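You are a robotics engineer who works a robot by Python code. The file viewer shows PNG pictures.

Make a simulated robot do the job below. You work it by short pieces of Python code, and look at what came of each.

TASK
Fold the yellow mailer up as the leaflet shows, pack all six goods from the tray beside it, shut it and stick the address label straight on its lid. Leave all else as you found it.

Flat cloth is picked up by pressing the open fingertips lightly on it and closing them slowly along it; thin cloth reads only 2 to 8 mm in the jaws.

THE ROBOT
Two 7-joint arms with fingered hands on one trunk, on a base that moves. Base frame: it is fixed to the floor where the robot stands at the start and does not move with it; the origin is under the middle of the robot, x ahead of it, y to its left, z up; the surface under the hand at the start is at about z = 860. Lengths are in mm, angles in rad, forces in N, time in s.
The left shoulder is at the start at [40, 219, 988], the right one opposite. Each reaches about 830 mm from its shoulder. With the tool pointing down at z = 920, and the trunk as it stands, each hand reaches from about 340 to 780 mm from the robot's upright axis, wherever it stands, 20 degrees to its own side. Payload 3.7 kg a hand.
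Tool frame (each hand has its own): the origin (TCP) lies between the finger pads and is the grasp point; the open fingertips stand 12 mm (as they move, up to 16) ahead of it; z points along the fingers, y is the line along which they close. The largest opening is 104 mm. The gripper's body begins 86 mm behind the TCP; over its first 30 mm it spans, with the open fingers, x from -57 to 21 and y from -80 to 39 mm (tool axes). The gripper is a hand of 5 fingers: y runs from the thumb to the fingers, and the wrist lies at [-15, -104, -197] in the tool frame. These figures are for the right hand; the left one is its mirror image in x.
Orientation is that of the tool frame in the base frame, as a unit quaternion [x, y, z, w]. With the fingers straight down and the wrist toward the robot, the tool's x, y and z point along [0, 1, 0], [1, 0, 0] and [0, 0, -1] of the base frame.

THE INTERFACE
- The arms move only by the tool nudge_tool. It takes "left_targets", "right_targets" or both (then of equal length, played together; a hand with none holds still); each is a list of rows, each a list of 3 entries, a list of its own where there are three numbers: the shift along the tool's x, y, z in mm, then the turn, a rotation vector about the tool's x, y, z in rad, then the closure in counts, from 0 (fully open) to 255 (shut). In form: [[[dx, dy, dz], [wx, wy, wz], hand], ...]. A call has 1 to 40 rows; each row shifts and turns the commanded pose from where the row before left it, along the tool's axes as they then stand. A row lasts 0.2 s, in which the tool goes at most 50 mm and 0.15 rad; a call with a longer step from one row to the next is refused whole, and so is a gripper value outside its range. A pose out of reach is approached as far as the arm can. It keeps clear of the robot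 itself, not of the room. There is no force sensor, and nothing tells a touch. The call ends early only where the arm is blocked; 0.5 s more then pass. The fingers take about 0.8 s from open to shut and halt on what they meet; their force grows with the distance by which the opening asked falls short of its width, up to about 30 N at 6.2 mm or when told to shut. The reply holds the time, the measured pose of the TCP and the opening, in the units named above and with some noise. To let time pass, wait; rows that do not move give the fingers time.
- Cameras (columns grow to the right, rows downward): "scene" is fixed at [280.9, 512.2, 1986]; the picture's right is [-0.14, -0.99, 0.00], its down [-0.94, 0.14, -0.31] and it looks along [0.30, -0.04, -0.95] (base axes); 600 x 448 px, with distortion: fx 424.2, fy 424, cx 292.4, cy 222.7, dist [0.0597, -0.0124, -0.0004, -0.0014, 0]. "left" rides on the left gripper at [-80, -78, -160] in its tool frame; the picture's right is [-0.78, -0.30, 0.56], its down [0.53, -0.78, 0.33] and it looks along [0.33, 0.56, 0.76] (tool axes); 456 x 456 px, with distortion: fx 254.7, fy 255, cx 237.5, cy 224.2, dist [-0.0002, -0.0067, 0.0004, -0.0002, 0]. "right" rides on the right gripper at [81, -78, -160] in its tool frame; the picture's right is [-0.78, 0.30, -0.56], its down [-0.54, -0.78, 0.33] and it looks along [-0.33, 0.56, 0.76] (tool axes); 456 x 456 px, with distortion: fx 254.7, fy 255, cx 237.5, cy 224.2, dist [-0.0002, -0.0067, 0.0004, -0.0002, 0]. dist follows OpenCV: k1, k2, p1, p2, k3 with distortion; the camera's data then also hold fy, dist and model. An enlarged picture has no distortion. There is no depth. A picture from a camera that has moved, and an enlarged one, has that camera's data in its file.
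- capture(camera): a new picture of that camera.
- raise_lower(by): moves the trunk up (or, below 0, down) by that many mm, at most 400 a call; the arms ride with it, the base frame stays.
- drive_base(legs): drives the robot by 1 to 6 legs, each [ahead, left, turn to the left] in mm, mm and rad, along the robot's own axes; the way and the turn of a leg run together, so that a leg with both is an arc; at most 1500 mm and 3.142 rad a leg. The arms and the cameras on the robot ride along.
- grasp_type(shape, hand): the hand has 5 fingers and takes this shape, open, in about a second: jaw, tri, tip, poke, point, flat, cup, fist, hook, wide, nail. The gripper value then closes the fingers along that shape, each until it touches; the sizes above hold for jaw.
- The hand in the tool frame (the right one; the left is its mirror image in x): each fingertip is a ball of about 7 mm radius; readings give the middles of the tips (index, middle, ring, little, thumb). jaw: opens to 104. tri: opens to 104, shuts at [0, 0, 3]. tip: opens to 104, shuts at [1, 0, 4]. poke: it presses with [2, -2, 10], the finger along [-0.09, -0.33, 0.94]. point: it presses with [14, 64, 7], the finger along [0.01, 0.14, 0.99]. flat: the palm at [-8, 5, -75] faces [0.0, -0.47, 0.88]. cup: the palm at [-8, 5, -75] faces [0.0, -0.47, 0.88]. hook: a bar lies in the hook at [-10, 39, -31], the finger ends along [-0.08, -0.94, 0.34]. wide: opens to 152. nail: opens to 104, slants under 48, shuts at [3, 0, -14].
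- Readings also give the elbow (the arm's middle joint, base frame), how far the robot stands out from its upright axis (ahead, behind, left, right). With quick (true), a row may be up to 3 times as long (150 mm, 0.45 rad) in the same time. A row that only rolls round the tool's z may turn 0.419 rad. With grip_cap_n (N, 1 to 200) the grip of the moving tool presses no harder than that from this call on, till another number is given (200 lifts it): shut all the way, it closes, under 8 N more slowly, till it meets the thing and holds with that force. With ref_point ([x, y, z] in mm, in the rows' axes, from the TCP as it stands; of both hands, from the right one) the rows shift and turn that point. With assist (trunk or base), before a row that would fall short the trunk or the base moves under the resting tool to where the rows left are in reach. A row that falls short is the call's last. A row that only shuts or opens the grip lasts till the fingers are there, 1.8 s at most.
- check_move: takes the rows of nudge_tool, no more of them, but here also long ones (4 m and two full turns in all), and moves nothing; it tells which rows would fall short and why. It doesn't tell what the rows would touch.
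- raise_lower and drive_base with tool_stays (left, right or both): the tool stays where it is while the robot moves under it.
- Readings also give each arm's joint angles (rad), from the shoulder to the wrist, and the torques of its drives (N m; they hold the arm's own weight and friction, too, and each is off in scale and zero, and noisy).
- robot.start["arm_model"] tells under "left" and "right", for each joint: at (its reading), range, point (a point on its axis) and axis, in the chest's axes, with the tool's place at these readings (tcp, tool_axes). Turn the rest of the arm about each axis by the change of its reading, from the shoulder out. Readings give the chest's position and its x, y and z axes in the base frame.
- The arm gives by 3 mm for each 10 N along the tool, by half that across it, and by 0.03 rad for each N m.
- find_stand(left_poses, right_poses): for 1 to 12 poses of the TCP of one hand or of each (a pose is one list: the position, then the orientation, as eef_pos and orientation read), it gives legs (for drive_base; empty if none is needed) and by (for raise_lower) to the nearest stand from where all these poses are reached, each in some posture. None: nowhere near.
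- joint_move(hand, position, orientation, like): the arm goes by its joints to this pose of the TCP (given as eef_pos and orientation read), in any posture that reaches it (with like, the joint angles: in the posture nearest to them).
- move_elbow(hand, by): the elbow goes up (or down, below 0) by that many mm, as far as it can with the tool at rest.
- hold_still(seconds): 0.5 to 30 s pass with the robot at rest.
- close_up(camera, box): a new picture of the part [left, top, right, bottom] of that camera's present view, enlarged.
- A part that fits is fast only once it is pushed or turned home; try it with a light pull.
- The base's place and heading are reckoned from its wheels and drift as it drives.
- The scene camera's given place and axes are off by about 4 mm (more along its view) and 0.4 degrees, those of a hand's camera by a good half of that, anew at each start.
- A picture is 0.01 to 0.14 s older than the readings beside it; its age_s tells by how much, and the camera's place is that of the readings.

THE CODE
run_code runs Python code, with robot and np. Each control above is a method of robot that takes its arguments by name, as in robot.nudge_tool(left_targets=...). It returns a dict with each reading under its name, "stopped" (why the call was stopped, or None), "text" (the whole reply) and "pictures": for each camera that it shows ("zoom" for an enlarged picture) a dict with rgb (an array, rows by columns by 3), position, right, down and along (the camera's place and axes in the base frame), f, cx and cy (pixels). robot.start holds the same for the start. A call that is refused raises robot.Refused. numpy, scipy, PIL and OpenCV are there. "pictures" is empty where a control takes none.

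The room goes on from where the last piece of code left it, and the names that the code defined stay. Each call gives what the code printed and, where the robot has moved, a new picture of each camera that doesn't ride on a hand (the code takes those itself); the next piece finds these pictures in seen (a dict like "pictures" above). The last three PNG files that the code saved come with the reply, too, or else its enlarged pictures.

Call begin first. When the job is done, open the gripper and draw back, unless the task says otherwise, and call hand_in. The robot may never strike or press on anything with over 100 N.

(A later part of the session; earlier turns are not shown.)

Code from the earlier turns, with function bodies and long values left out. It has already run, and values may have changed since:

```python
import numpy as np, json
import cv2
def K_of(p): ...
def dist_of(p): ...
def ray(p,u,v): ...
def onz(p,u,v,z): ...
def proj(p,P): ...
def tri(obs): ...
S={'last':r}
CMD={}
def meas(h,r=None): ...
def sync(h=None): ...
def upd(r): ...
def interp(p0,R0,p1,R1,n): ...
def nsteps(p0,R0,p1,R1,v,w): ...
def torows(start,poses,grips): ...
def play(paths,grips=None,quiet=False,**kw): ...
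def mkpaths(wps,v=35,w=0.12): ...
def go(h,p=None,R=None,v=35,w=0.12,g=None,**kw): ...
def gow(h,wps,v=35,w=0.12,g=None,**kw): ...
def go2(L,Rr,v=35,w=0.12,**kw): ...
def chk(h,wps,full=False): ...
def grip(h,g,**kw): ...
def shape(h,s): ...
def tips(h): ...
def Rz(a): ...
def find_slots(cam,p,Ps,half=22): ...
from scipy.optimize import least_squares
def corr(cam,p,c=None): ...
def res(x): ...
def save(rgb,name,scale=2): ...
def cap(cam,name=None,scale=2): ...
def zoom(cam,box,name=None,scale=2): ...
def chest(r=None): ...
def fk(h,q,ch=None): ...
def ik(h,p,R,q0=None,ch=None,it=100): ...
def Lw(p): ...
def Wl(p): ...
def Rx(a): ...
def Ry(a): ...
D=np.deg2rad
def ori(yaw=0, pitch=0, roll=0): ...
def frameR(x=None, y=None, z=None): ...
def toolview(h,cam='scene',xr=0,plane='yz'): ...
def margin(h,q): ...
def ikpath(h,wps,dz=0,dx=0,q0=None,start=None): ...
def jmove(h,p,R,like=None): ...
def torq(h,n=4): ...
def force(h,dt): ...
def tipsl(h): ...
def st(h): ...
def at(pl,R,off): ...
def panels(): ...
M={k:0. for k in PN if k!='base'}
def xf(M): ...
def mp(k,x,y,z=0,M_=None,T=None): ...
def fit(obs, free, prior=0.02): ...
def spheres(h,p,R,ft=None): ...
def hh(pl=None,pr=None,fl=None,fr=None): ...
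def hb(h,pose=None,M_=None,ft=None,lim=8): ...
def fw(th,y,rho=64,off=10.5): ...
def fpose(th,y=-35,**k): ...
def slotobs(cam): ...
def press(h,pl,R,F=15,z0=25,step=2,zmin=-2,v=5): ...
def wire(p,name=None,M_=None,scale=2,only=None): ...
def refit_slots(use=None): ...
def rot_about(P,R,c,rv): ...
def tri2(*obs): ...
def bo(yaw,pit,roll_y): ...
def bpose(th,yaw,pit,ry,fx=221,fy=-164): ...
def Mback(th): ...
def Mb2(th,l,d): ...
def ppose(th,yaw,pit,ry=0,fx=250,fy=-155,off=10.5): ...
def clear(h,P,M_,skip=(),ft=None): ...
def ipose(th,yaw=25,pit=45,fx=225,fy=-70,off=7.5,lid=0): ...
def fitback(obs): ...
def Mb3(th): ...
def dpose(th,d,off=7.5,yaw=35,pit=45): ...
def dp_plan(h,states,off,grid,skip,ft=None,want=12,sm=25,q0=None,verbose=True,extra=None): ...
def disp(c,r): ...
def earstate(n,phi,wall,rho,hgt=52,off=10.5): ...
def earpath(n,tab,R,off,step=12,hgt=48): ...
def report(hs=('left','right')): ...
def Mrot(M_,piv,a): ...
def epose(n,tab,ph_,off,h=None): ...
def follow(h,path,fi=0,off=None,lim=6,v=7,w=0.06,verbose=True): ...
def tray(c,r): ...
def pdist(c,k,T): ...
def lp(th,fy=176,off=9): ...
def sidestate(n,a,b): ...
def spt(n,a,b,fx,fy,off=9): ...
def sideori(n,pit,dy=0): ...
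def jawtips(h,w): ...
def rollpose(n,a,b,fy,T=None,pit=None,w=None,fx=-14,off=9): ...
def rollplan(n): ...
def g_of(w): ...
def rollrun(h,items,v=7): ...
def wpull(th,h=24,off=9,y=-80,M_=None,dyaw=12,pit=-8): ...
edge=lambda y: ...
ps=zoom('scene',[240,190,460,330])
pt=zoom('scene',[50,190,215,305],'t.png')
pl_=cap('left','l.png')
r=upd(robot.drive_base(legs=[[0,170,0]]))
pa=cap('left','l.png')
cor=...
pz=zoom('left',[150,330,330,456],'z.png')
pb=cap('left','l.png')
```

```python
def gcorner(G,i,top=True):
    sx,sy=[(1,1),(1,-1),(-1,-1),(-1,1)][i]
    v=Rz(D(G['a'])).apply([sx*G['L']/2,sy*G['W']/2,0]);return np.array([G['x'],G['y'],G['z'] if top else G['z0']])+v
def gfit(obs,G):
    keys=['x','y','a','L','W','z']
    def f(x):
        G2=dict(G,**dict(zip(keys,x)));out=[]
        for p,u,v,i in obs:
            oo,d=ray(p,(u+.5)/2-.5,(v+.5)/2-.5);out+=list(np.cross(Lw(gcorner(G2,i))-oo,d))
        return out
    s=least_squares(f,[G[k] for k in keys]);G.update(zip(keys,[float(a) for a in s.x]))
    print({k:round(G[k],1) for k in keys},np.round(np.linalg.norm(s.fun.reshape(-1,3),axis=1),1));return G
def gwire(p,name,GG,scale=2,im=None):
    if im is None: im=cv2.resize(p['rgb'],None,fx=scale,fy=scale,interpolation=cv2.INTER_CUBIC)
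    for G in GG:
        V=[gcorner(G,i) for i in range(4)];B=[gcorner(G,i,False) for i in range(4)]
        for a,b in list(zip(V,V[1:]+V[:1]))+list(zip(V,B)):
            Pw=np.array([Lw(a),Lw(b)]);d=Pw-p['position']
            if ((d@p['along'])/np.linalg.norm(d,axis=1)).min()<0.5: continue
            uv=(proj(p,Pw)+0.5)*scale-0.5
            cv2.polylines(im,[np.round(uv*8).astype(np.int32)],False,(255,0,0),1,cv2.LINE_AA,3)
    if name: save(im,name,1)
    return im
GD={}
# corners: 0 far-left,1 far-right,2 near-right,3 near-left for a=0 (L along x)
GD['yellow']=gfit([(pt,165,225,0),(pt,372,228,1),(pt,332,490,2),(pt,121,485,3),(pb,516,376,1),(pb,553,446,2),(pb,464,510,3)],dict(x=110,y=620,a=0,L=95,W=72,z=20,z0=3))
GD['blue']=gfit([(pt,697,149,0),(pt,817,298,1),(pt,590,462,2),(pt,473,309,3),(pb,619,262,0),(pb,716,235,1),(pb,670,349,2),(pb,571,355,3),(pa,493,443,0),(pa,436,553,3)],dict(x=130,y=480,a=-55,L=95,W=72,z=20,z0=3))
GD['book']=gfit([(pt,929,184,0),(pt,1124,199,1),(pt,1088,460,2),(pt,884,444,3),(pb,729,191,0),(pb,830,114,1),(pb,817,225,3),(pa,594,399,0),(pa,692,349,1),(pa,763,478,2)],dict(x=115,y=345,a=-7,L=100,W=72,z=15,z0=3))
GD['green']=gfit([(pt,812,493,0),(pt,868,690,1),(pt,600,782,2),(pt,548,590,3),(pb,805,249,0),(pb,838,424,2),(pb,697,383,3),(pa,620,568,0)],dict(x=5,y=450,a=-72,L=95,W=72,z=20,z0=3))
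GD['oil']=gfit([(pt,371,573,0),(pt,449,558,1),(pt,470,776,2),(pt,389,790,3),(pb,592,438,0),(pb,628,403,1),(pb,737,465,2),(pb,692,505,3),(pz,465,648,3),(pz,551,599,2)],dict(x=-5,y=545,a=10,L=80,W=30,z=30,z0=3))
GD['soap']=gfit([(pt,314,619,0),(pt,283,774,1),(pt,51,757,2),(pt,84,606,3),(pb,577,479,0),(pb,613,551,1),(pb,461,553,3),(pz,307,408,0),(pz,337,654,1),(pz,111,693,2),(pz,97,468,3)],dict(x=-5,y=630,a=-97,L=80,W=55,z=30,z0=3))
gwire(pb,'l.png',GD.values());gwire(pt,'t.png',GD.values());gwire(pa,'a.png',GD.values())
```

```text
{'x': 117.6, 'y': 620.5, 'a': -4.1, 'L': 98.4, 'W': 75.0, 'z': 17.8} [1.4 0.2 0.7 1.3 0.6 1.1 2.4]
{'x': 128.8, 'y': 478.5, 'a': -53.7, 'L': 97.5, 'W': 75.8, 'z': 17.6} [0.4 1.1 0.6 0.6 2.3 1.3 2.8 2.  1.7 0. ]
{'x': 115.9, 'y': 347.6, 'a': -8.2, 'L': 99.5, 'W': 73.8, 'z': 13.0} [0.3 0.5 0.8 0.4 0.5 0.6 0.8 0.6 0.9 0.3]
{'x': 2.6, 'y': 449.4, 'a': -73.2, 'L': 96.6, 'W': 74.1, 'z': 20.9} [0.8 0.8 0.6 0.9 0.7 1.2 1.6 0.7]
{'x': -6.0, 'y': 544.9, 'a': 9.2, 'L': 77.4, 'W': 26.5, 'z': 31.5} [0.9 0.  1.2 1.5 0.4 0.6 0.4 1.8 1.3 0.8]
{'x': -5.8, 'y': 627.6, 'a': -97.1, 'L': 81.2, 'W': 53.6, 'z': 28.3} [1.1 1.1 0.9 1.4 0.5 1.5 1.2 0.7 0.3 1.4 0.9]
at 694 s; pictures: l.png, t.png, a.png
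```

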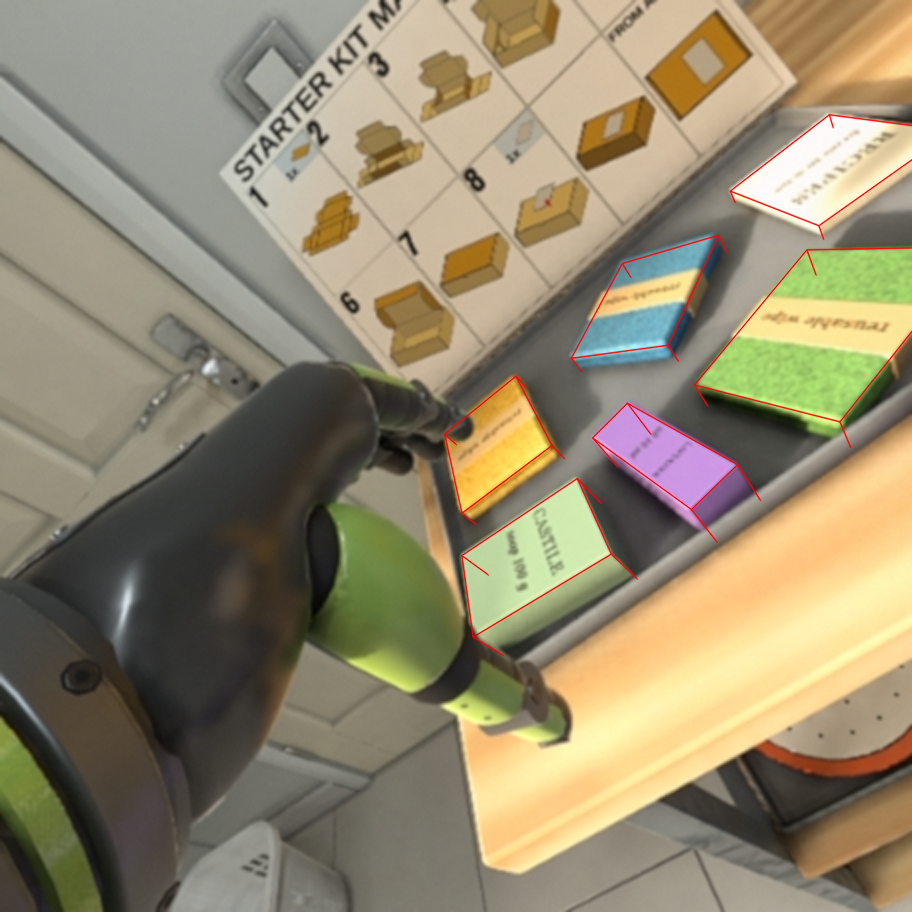

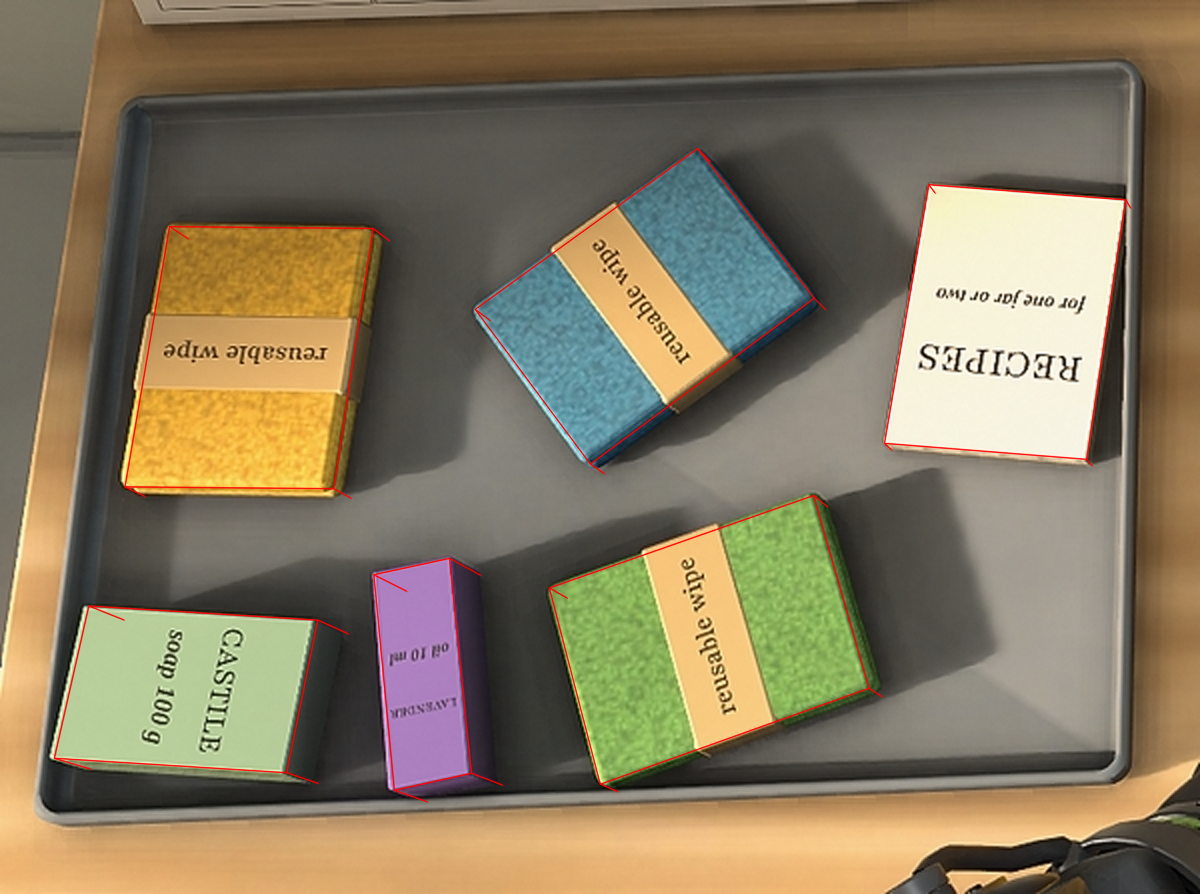

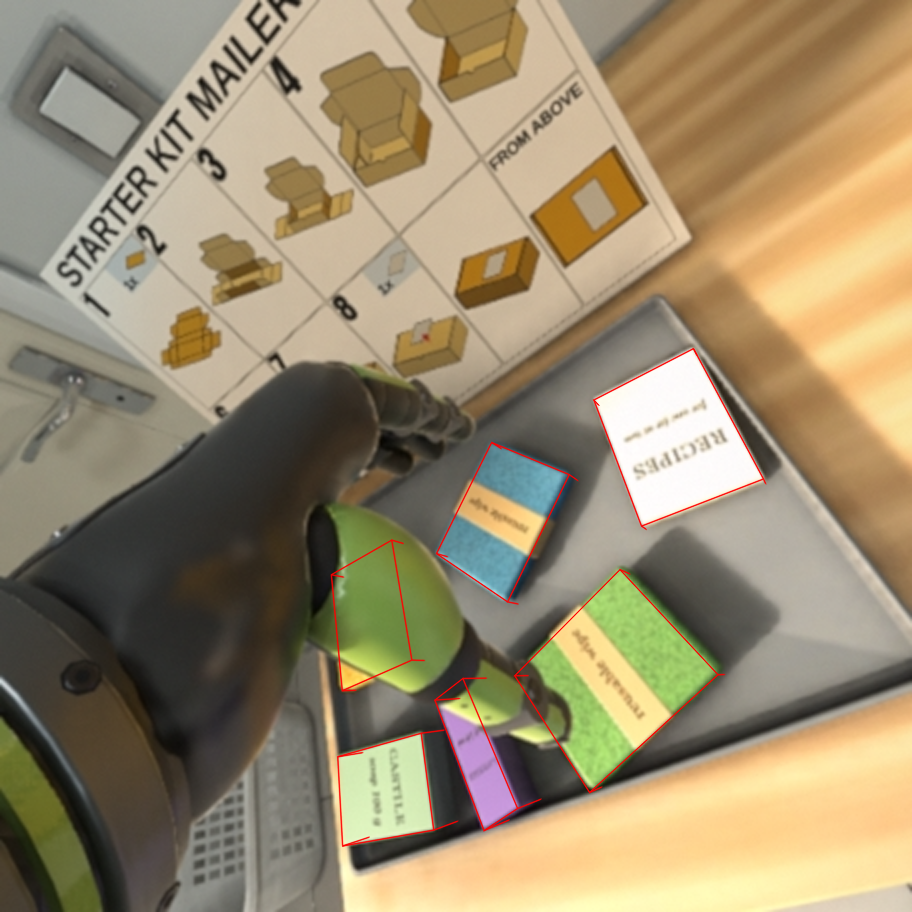

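```python
def gpose(G,yaw,z,dx=0,dy=0):
    R=ori(yaw,0);return (Lw([G['x'],G['y'],z])+R.apply([dx,dy,0]),R)
def bpose(fx,fy,yaw,z,dx=0):
    c=mp('base',fx,fy);R=bo(yaw,0,0);return (Lw([c[0],c[1],z])+R.apply([dx,0,0]),R)
tests={'oil':gpose(GD['oil'],-80.8,21),'oilB':bpose(0,0,-90,22),'book':gpose(GD['book'],-8,15),'bookB':bpose(0,-62,0,16),'yel':gpose(GD['yellow'],-4,17),'blue':gpose(GD['blue'],-53.7,17),'green':gpose(GD['green'],-73,17),'wB':bpose(0,62,0,17),'soap':gpose(GD['soap'],-7,25)}
for k,P in tests.items():
    q,e=ik('left',*P,q0=[1.2,0.9,-1.1,1.7,1.5,-1.3,0]);print(k,np.round(q,2),round(e,3))
print(Wl(chest()[0]))
```

```text
oil [ 1.1  1.  -1.   1.2  1.9 -1.4 -1.4] 0.0
oilB [ 1.2 -0.1 -1.3  1.   1.4 -1.1 -0.6] 0.0
book [ 1.2  0.6 -1.2  1.4  0.8 -1.1  0.7] 0.0
bookB [ 1.4 -0.4 -1.7  1.   0.8 -1.4  1.6] 0.178
yel [ 1.1  0.9 -1.   1.1  1.3 -0.9 -0. ] 0.0
blue [ 1.2  0.6 -1.   0.8  1.7 -1.2 -1. ] 0.0
green [ 1.   1.  -1.   1.4  1.8 -1.2 -1. ] 0.0
wB [ 1.2 -0.  -1.4  1.5  0.5 -1.6  1.4] 0.0
soap [ 0.9  1.4 -1.1  1.6  1.4 -0.8  0.1] 0.0
[-501.5  175.6  299.2]
at 694 s; pictures: none, as the robot has not moved
```

```python
go('right',Lw([-170,-300,220]),ori(35,0),quiet=True)
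go('left',Lw([-30,600,110]),ori(-40,0),g=g_of(42),quiet=True)
go('left',*gpose(GD['oil'],-80.8,60,dx=-8))
st('left')
pa=cap('left');gwire(pa,'l.png',GD.values())
```

```text
left at [-13.5 542.7  59. ] err [ 0.3 -0.9 -1. ] rot [0.002, 0.002, 0.003] w 41.0 q [1.06, 1.04, -0.9, 1.26, 1.88, -1.51, -1.28]
left tcp [-13.5 542.7  59. ] cmd [-13.9 543.6  60. ] rot [0.002, 0.002, 0.003] w 41.0 tips [[-15, 514, 55], [2, 516, 55], [18, 518, 59], [33, 519, 71], [-19, 571, 55]]
at 702 s; pictures: scene, l.png
```

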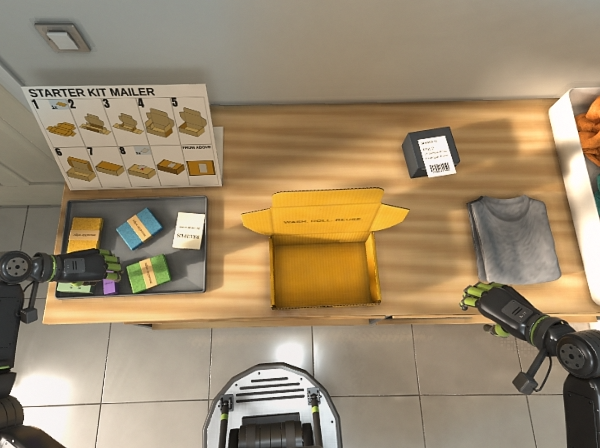

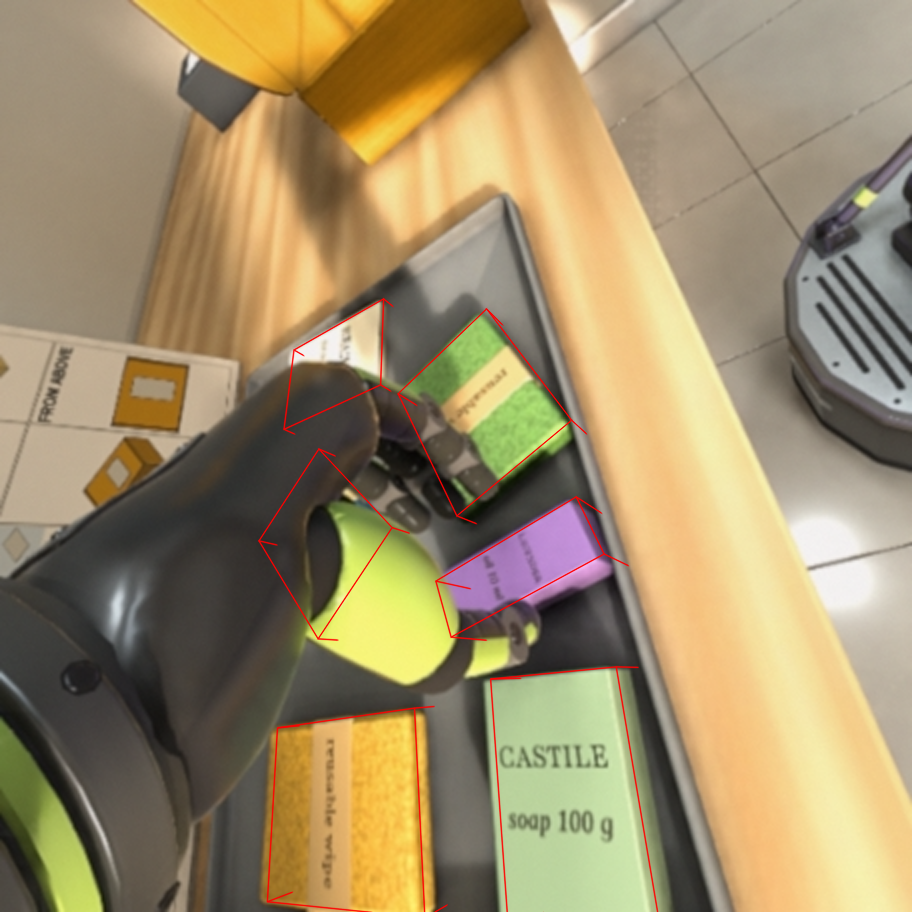

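```python
go('left',*gpose(GD['oil'],-80.8,22,dx=-7),v=8)
grip('left',255,grip_cap_n=12);st('left')
go('left',*gpose(GD['oil'],-80.8,60,dx=-7),v=10,quiet=True)
go('left',*gpose(GD['oil'],-80.8,135,dx=-7),v=25)
pa=cap('left','l.png')
```

```text
left at [-15.1 543.3  20.8] err [-2.2 -0.5 -1.2] rot [0.002, 0.002, 0.003] w 41.0 q [0.99, 1.02, -0.91, 1.24, 1.87, -1.45, -1.34]
left at [-14.7 543.5  20.9] err [-1.8 -0.2 -1.1] rot [0.002, 0.0, 0.003] w 23.5 q [0.99, 1.03, -0.91, 1.24, 1.87, -1.45, -1.34]
left tcp [-14.7 543.5  20.9] cmd [-12.9 543.8  22. ] rot [0.002, 0.0, 0.003] w 23.5 tips [[-18, 525, 18], [-2, 529, 16], [15, 532, 20], [30, 535, 33], [-18, 565, 18]]
left at [-11.8 543.2 135.7] err [ 1.1 -0.6  0.7] rot [0.002, -0.002, 0.001] w 21.0 q [1.2, 1.03, -0.84, 1.26, 1.87, -1.67, -1.17]
at 706 s; pictures: scene, l.png
```

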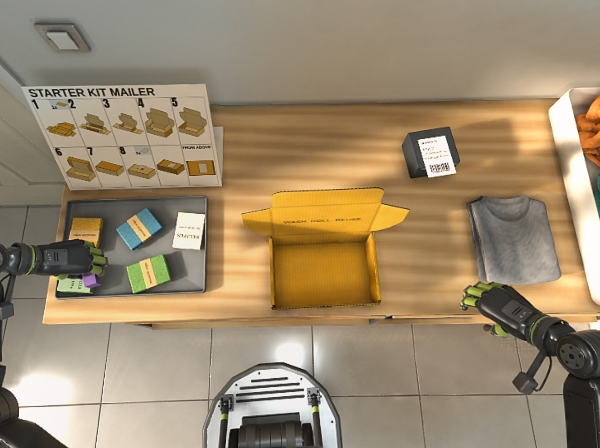

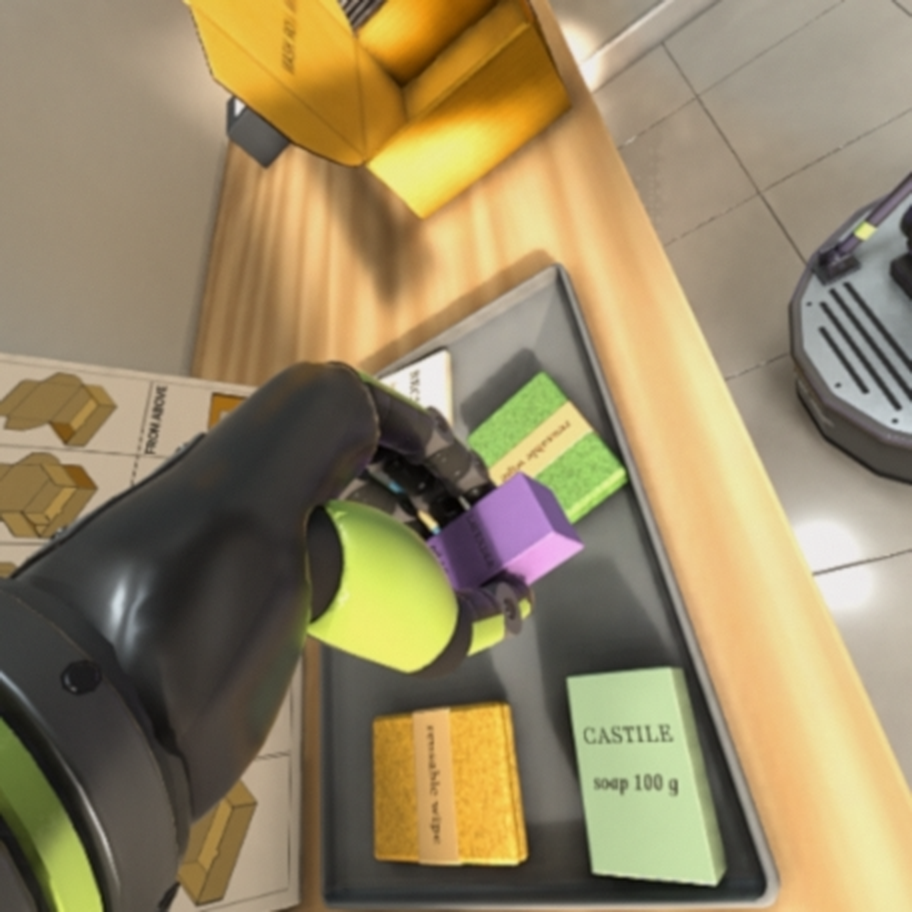

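```python
st('left')
pz=zoom('left',[190,200,320,330],'z.png')
pz2=zoom('scene',[50,235,130,295],'z2.png')
```

```text
left tcp [-11.8 543.2 135.7] cmd [-12.9 543.8 135. ] rot [0.002, -0.002, 0.001] w 21.0 tips [[-15, 525, 133], [1, 528, 131], [18, 532, 136], [32, 536, 148], [-16, 563, 132]]
at 706 s; pictures: z.png, z2.png
```

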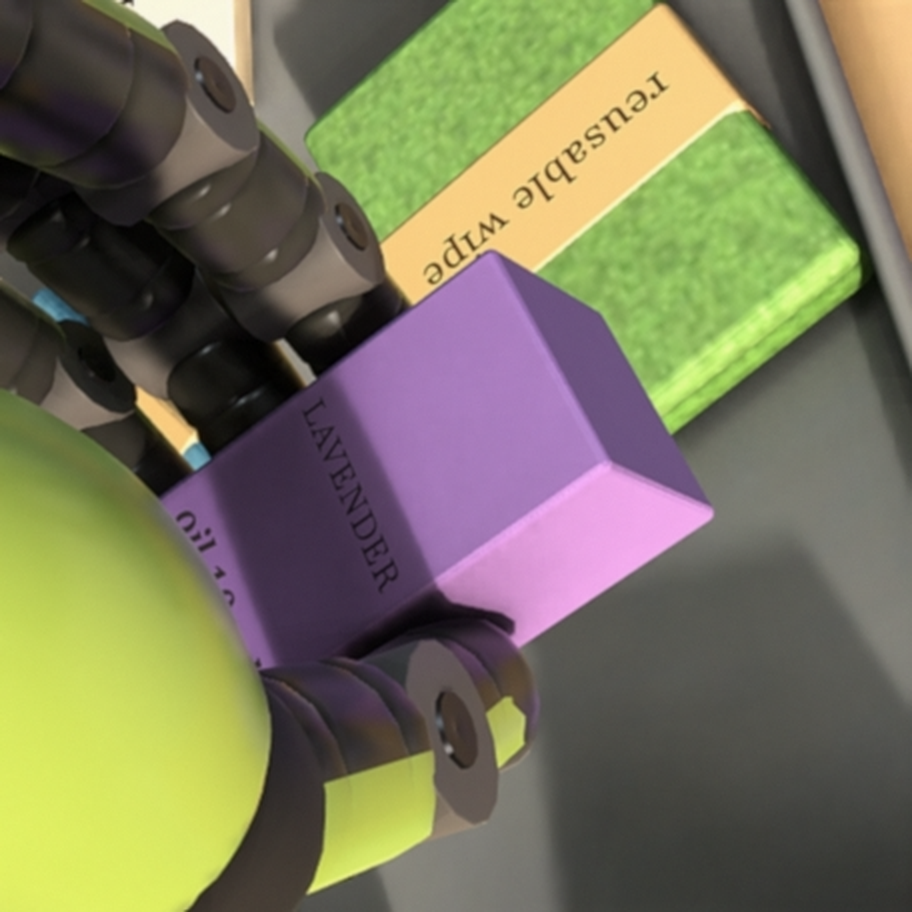

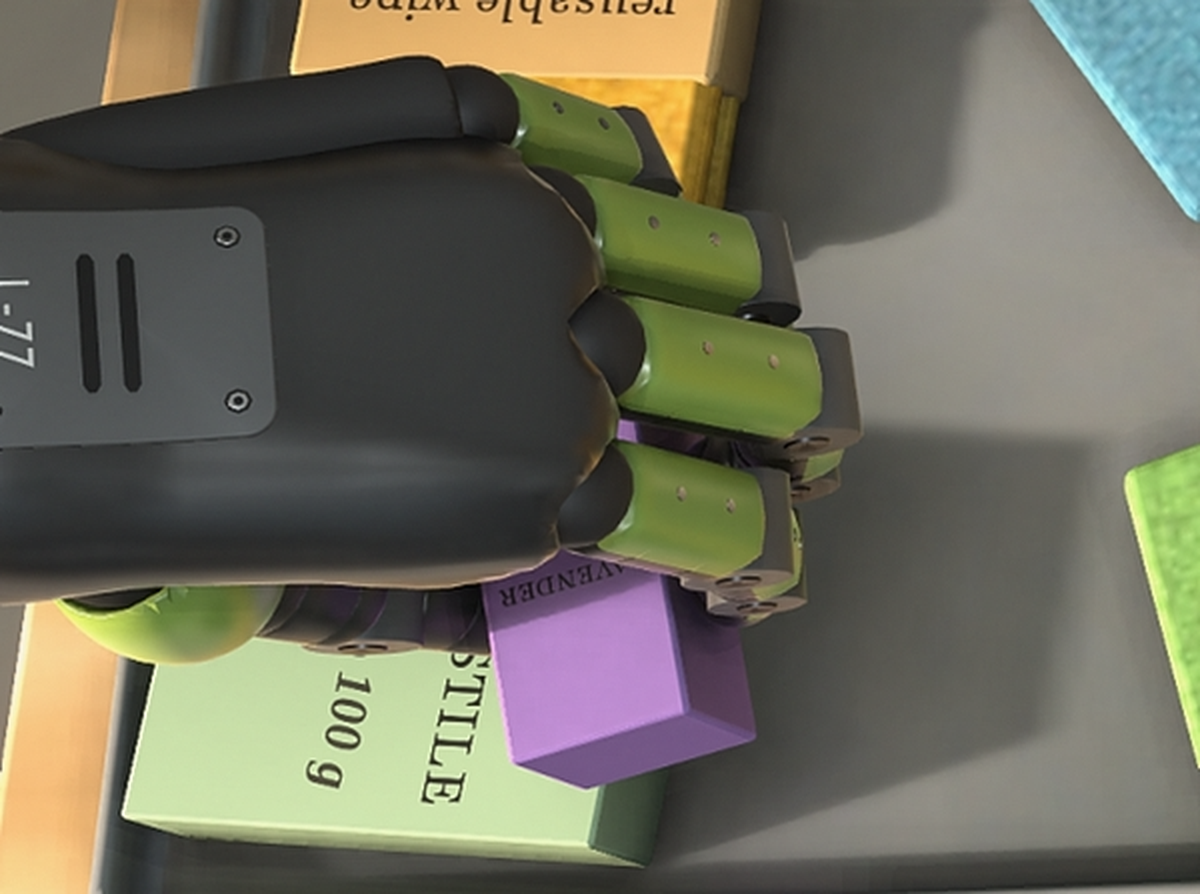

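```python
E=[tri2((pz2,*a),(pz,*b)) for a,b in [((515,762),(609,461)),((688,712),(492,250)),((755,738),(601,314)),((588,787),(713,514))]]
for e in E: print(e)
E=np.array([e[0] for e in E]);dn=(E[2]+E[3]-E[0]-E[1])/2;print(dn,np.degrees(np.arctan2(-dn[0],-dn[2])),E.mean(0))
```

```text
(array([-44.3, 550.8, 145.8]), [0.69, 0.69])
(array([-37.9, 525.1, 145.3]), [0.93, 0.93])
(array([-37.9, 525. , 120.6]), [0.75, 0.75])
(array([-44. , 550.9, 120.3]), [0.78, 0.78])
[  0.1   0.  -25.1] -0.2462058369116348 [-41. 538. 133.]
at 706 s; pictures: none, as the robot has not moved
```

```python
wp=[(Lw([-55,250,140]),ori(-90,0)),bpose(-15,0,-93,135)]
print([hb('left',P,lim=20) for P in interp(*wp[0],*wp[1],5)],hh(pl=wp[1]))
gow('left',wp,v=30)
pa=cap('left');wire(pa,'l.png')
```

```text
[{}, {}, {}, {}, {}] (238, 14, 16)
left at [-39.4  -7.  132.1] err [ 1.  -1.7 -2.9] rot [-0.004, -0.0, -0.002] w 20.8 q [1.46, -0.08, -1.27, 1.14, 1.63, -1.22, -0.5]
at 711 s; pictures: scene, l.png
```

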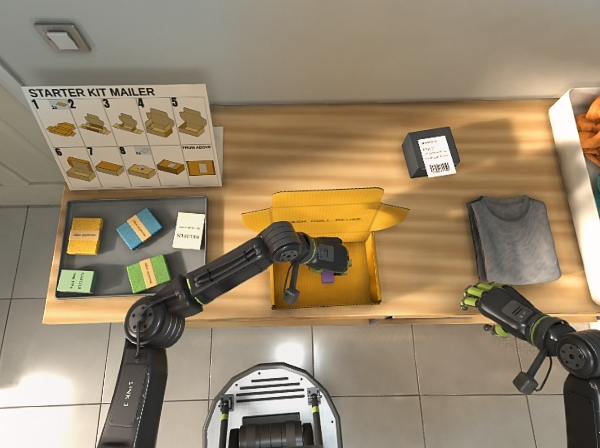

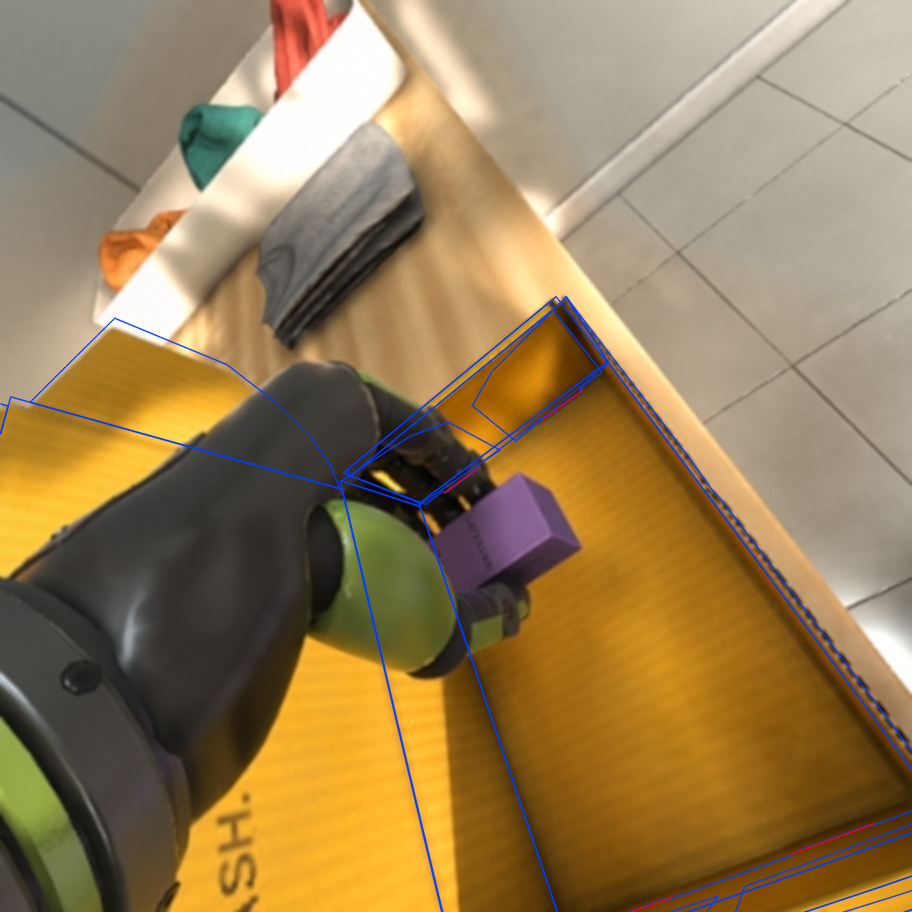

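```python
go('left',*bpose(-5,0,-93,45),v=15,quiet=True)
go('left',*bpose(-5,0,-93,19.5),v=6)
grip('left',g_of(48))
go('left',*bpose(-5,0,-93,60),v=10,quiet=True)
go('left',*bpose(-15,0,-93,135),v=25,quiet=True)
pa=cap('left');wire(pa,'l.png')
gow('left',[(Lw([-55,250,140]),ori(-70,0)),(Lw([60,560,130]),ori(-15,0))],v=35,quiet=True)
shape('left','wide')
for g in (40,55):
    grip('left',g,grip_cap_n=12);print(g,S['last']['left_fingertips'])
```

```text
left at [-30.7  -4.   19.3] err [-0.3  1.4 -0.2] rot [-0.0, 0.002, -0.002] w 20.5 q [1.37, -0.07, -1.52, 1.06, 1.74, -0.98, -0.64]
left at [-31.6  -5.2  17.1] err [-1.2  0.2 -2.4] rot [0.002, 0.004, -0.0] w 48.6 q [1.36, -0.07, -1.53, 1.06, 1.74, -0.98, -0.64]
left wide [[-5.7, 82.1, -14.5], [11.1, 79.3, -9.8], [28.0, 81.0, -14.4], [44.1, 73.9, -33.2], [1.1, -83.2, -13.8]] None
left at [ 61.3 561.3 128.9] err [ 1.3  1.3 -1.1] rot [0.004, -0.002, -0.001] w 128.2 q [1.66, 1.16, -1.59, 1.49, 1.55, -0.99, 0.08]
40 [[-6.2, 69.8, -4.7], [11.4, 70.6, -3.2], [27.8, 71.3, -7.4], [42.8, 68.6, -27.6], [0.7, -70.9, -5.5]]
left at [ 61.3 561.3 128.9] err [ 1.3  1.3 -1.1] rot [0.004, -0.002, -0.001] w 117.8 q [1.66, 1.16, -1.59, 1.49, 1.55, -0.99, 0.08]
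55 [[-6.2, 65.6, -0.1], [10.7, 67.0, -0.1], [28.3, 67.0, -5.7], [41.4, 60.5, -21.2], [0.2, -66.4, -2.1]]
at 727 s; pictures: scene, l.png
```

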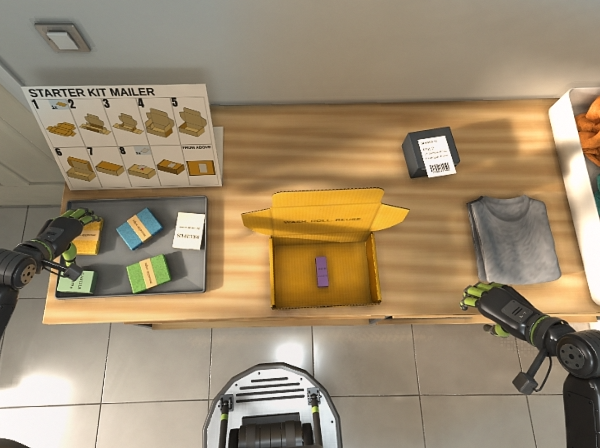

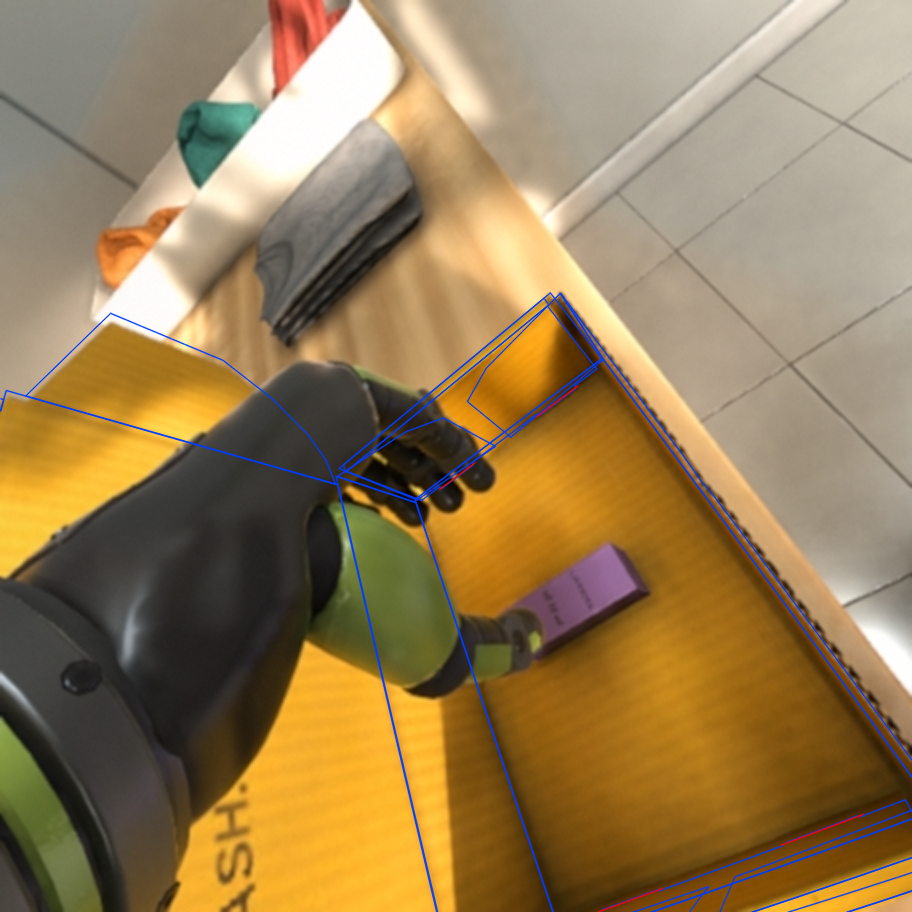

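```python
for G in GD.values(): G['z0']=5
G=GD['yellow']
go('left',*gpose(G,G['a'],55,dx=-7),v=25)
pa=cap('left');gwire(pa,'l0.png',[GD[k] for k in GD if k!='oil'])
go('left',*gpose(G,G['a'],17,dx=-7),v=8)
grip('left',255,grip_cap_n=12);st('left')
go('left',*gpose(G,G['a'],50,dx=-7),v=8)
pa=cap('left','l.png')
```

```text
left at [116.  614.1  53.9] err [-1.1  0.5 -1.1] rot [0.007, 0.004, -0.002] w 117.4 q [1.5, 1.01, -1.6, 1.14, 1.52, -0.83, 0.08]
left at [117.4 612.9  13.7] err [ 0.3 -0.6 -3.3] rot [0.007, 0.001, -0.005] w 117.4 q [1.46, 0.98, -1.66, 1.11, 1.55, -0.74, 0.07]
left at [117.7 612.1  17.1] err [ 0.6 -1.4  0.1] rot [0.006, -0.003, -0.003] w 103.0 q [1.46, 0.99, -1.66, 1.12, 1.55, -0.73, 0.07]
left tcp [117.7 612.1  17.1] cmd [117.1 613.5  17. ] rot [0.006, -0.003, -0.003] w 103.0 tips [[178, 601, 16], [171, 619, 13], [174, 636, 17], [168, 652, 31], [56, 617, 17]]
left at [116.2 612.6  49. ] err [-0.9 -0.9 -1. ] rot [0.008, 0.0, -0.002] w 97.8 q [1.5, 1.0, -1.64, 1.14, 1.54, -0.8, 0.08]
at 732 s; pictures: scene, l0.png, l.png
```

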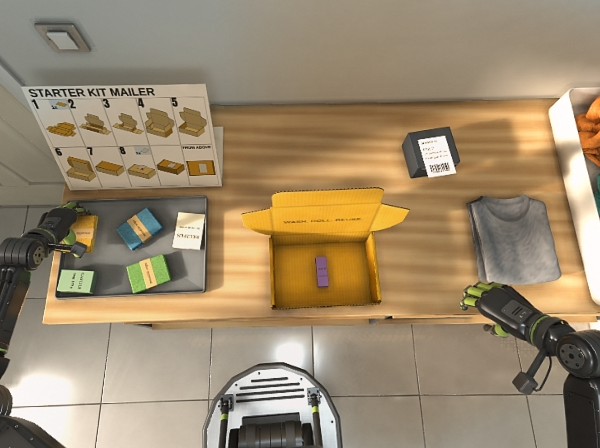

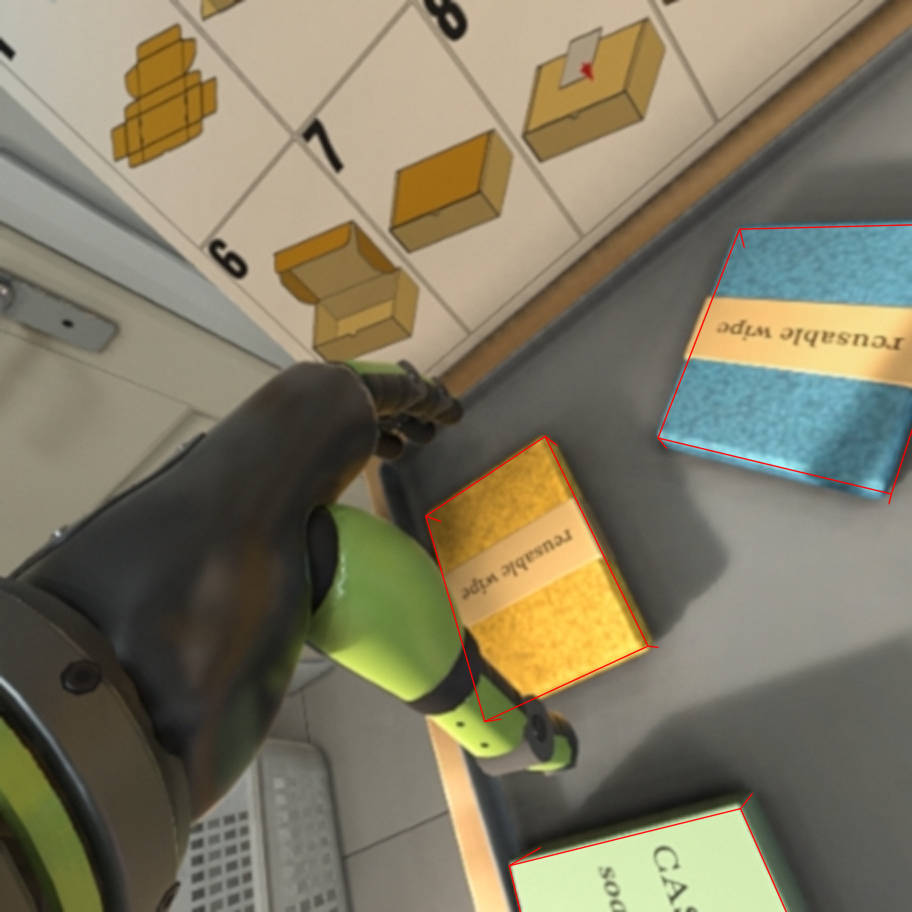

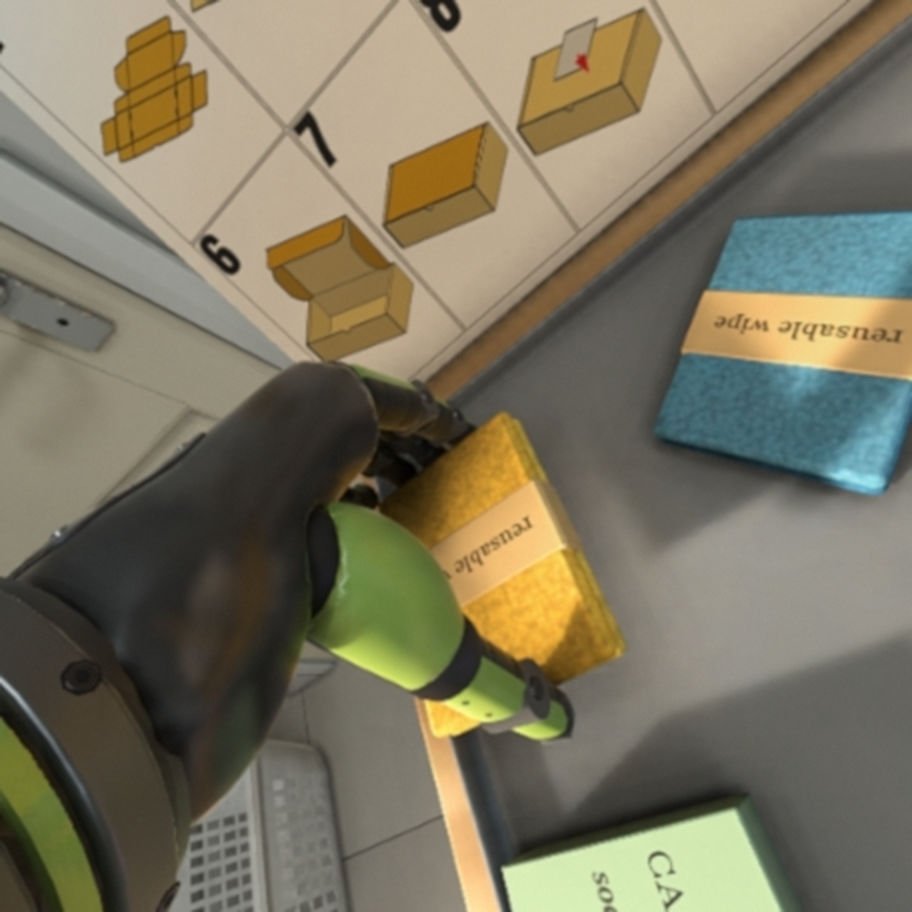

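```python
def tobox(fy,dx=-7,fx=-2):
    p,R=CMD['left'];pl=Wl(p)
    wp=[(Lw([pl[0],pl[1],130]),R),(Lw([-55,260,135]),ori(-10,0)),bpose(-25,fy,0,130,dx),bpose(fx,fy,0,115,dx)]
    print([hb('left',P,lim=10) for a,b in zip(wp[1:],wp[2:]) for P in interp(*a,*b,4)],hh(pl=wp[-1]))
    print([hb('left',bpose(fx,fy,0,z,dx),lim=10) for z in (90,60,30,18)])
    return wp
wp=tobox(62)
if chk('left',wp+[bpose(-2,62,0,16,-7)]): gow('left',wp,v=28)
pa=cap('left');wire(pa,'l.png')
```

```text
[{}, {}, {}, {}, {}, {}, {}, {}] (209, 11, 15)
[{}, {}, {}, {'base': (4, 21), 'table': (6, 21)}]
left every row is in reach
left at [-25.7  51.  112.8] err [ 0.8  1.5 -2.2] rot [0.003, 0.0, -0.003] w 99.5 q [1.65, -0.04, -1.61, 1.55, 1.0, -1.53, 1.59]
at 739 s; pictures: scene, l.png
```

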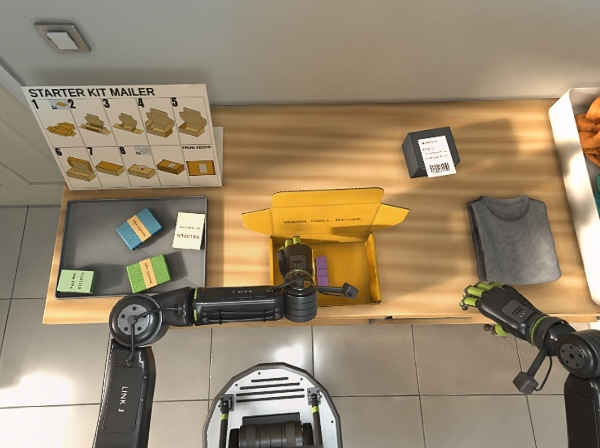

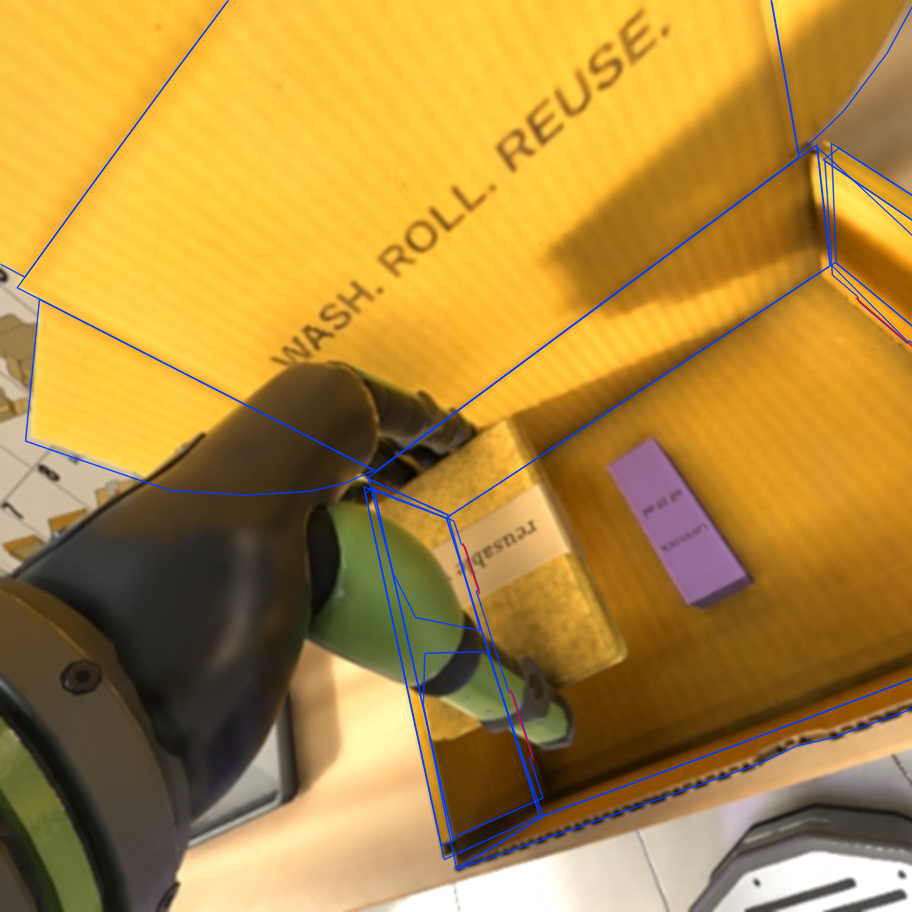

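```python
def setdown(fy,z,dx=-7,fx=-2,g=60):
    go('left',*bpose(fx,fy,0,z+25,dx),v=12,quiet=True)
    go('left',*bpose(fx,fy,0,z,dx),v=6)
    grip('left',g)
    go('left',*bpose(fx,fy,0,z+30,dx),v=8,quiet=True)
    gow('left',[bpose(fx,fy,0,110,dx),bpose(-25,fy,0,135,dx)],v=20,quiet=True)
setdown(62,16.5)
pa=cap('left');wire(pa,'l0.png')
G=GD['blue']
gow('left',[(Lw([-55,260,135]),ori(-20,0)),gpose(G,G['a'],100,dx=-7),gpose(G,G['a'],55,dx=-7)],v=30,g=52)
pa=cap('left');gwire(pa,'l.png',[GD[k] for k in ('blue','green','book','soap')])
```

```text
left at [-27.5  49.2  16.4] err [-1.  -0.3 -0.1] rot [0.003, -0.003, -0.0] w 99.5 q [1.34, -0.05, -1.61, 1.5, 0.7, -1.52, 1.58]
left at [-27.9  49.4  13.5] err [-1.4 -0.1 -3. ] rot [0.001, 0.001, -0.003] w 117.2 q [1.34, -0.05, -1.62, 1.5, 0.7, -1.51, 1.58]
left at [123.  474.   53.6] err [-0.1 -0.4 -1.4] rot [0.004, -0.0, 0.002] w 115.7 q [1.38, 0.74, -1.34, 0.92, 1.88, -1.12, -0.89]
at 752 s; pictures: scene, l0.png, l.png
```

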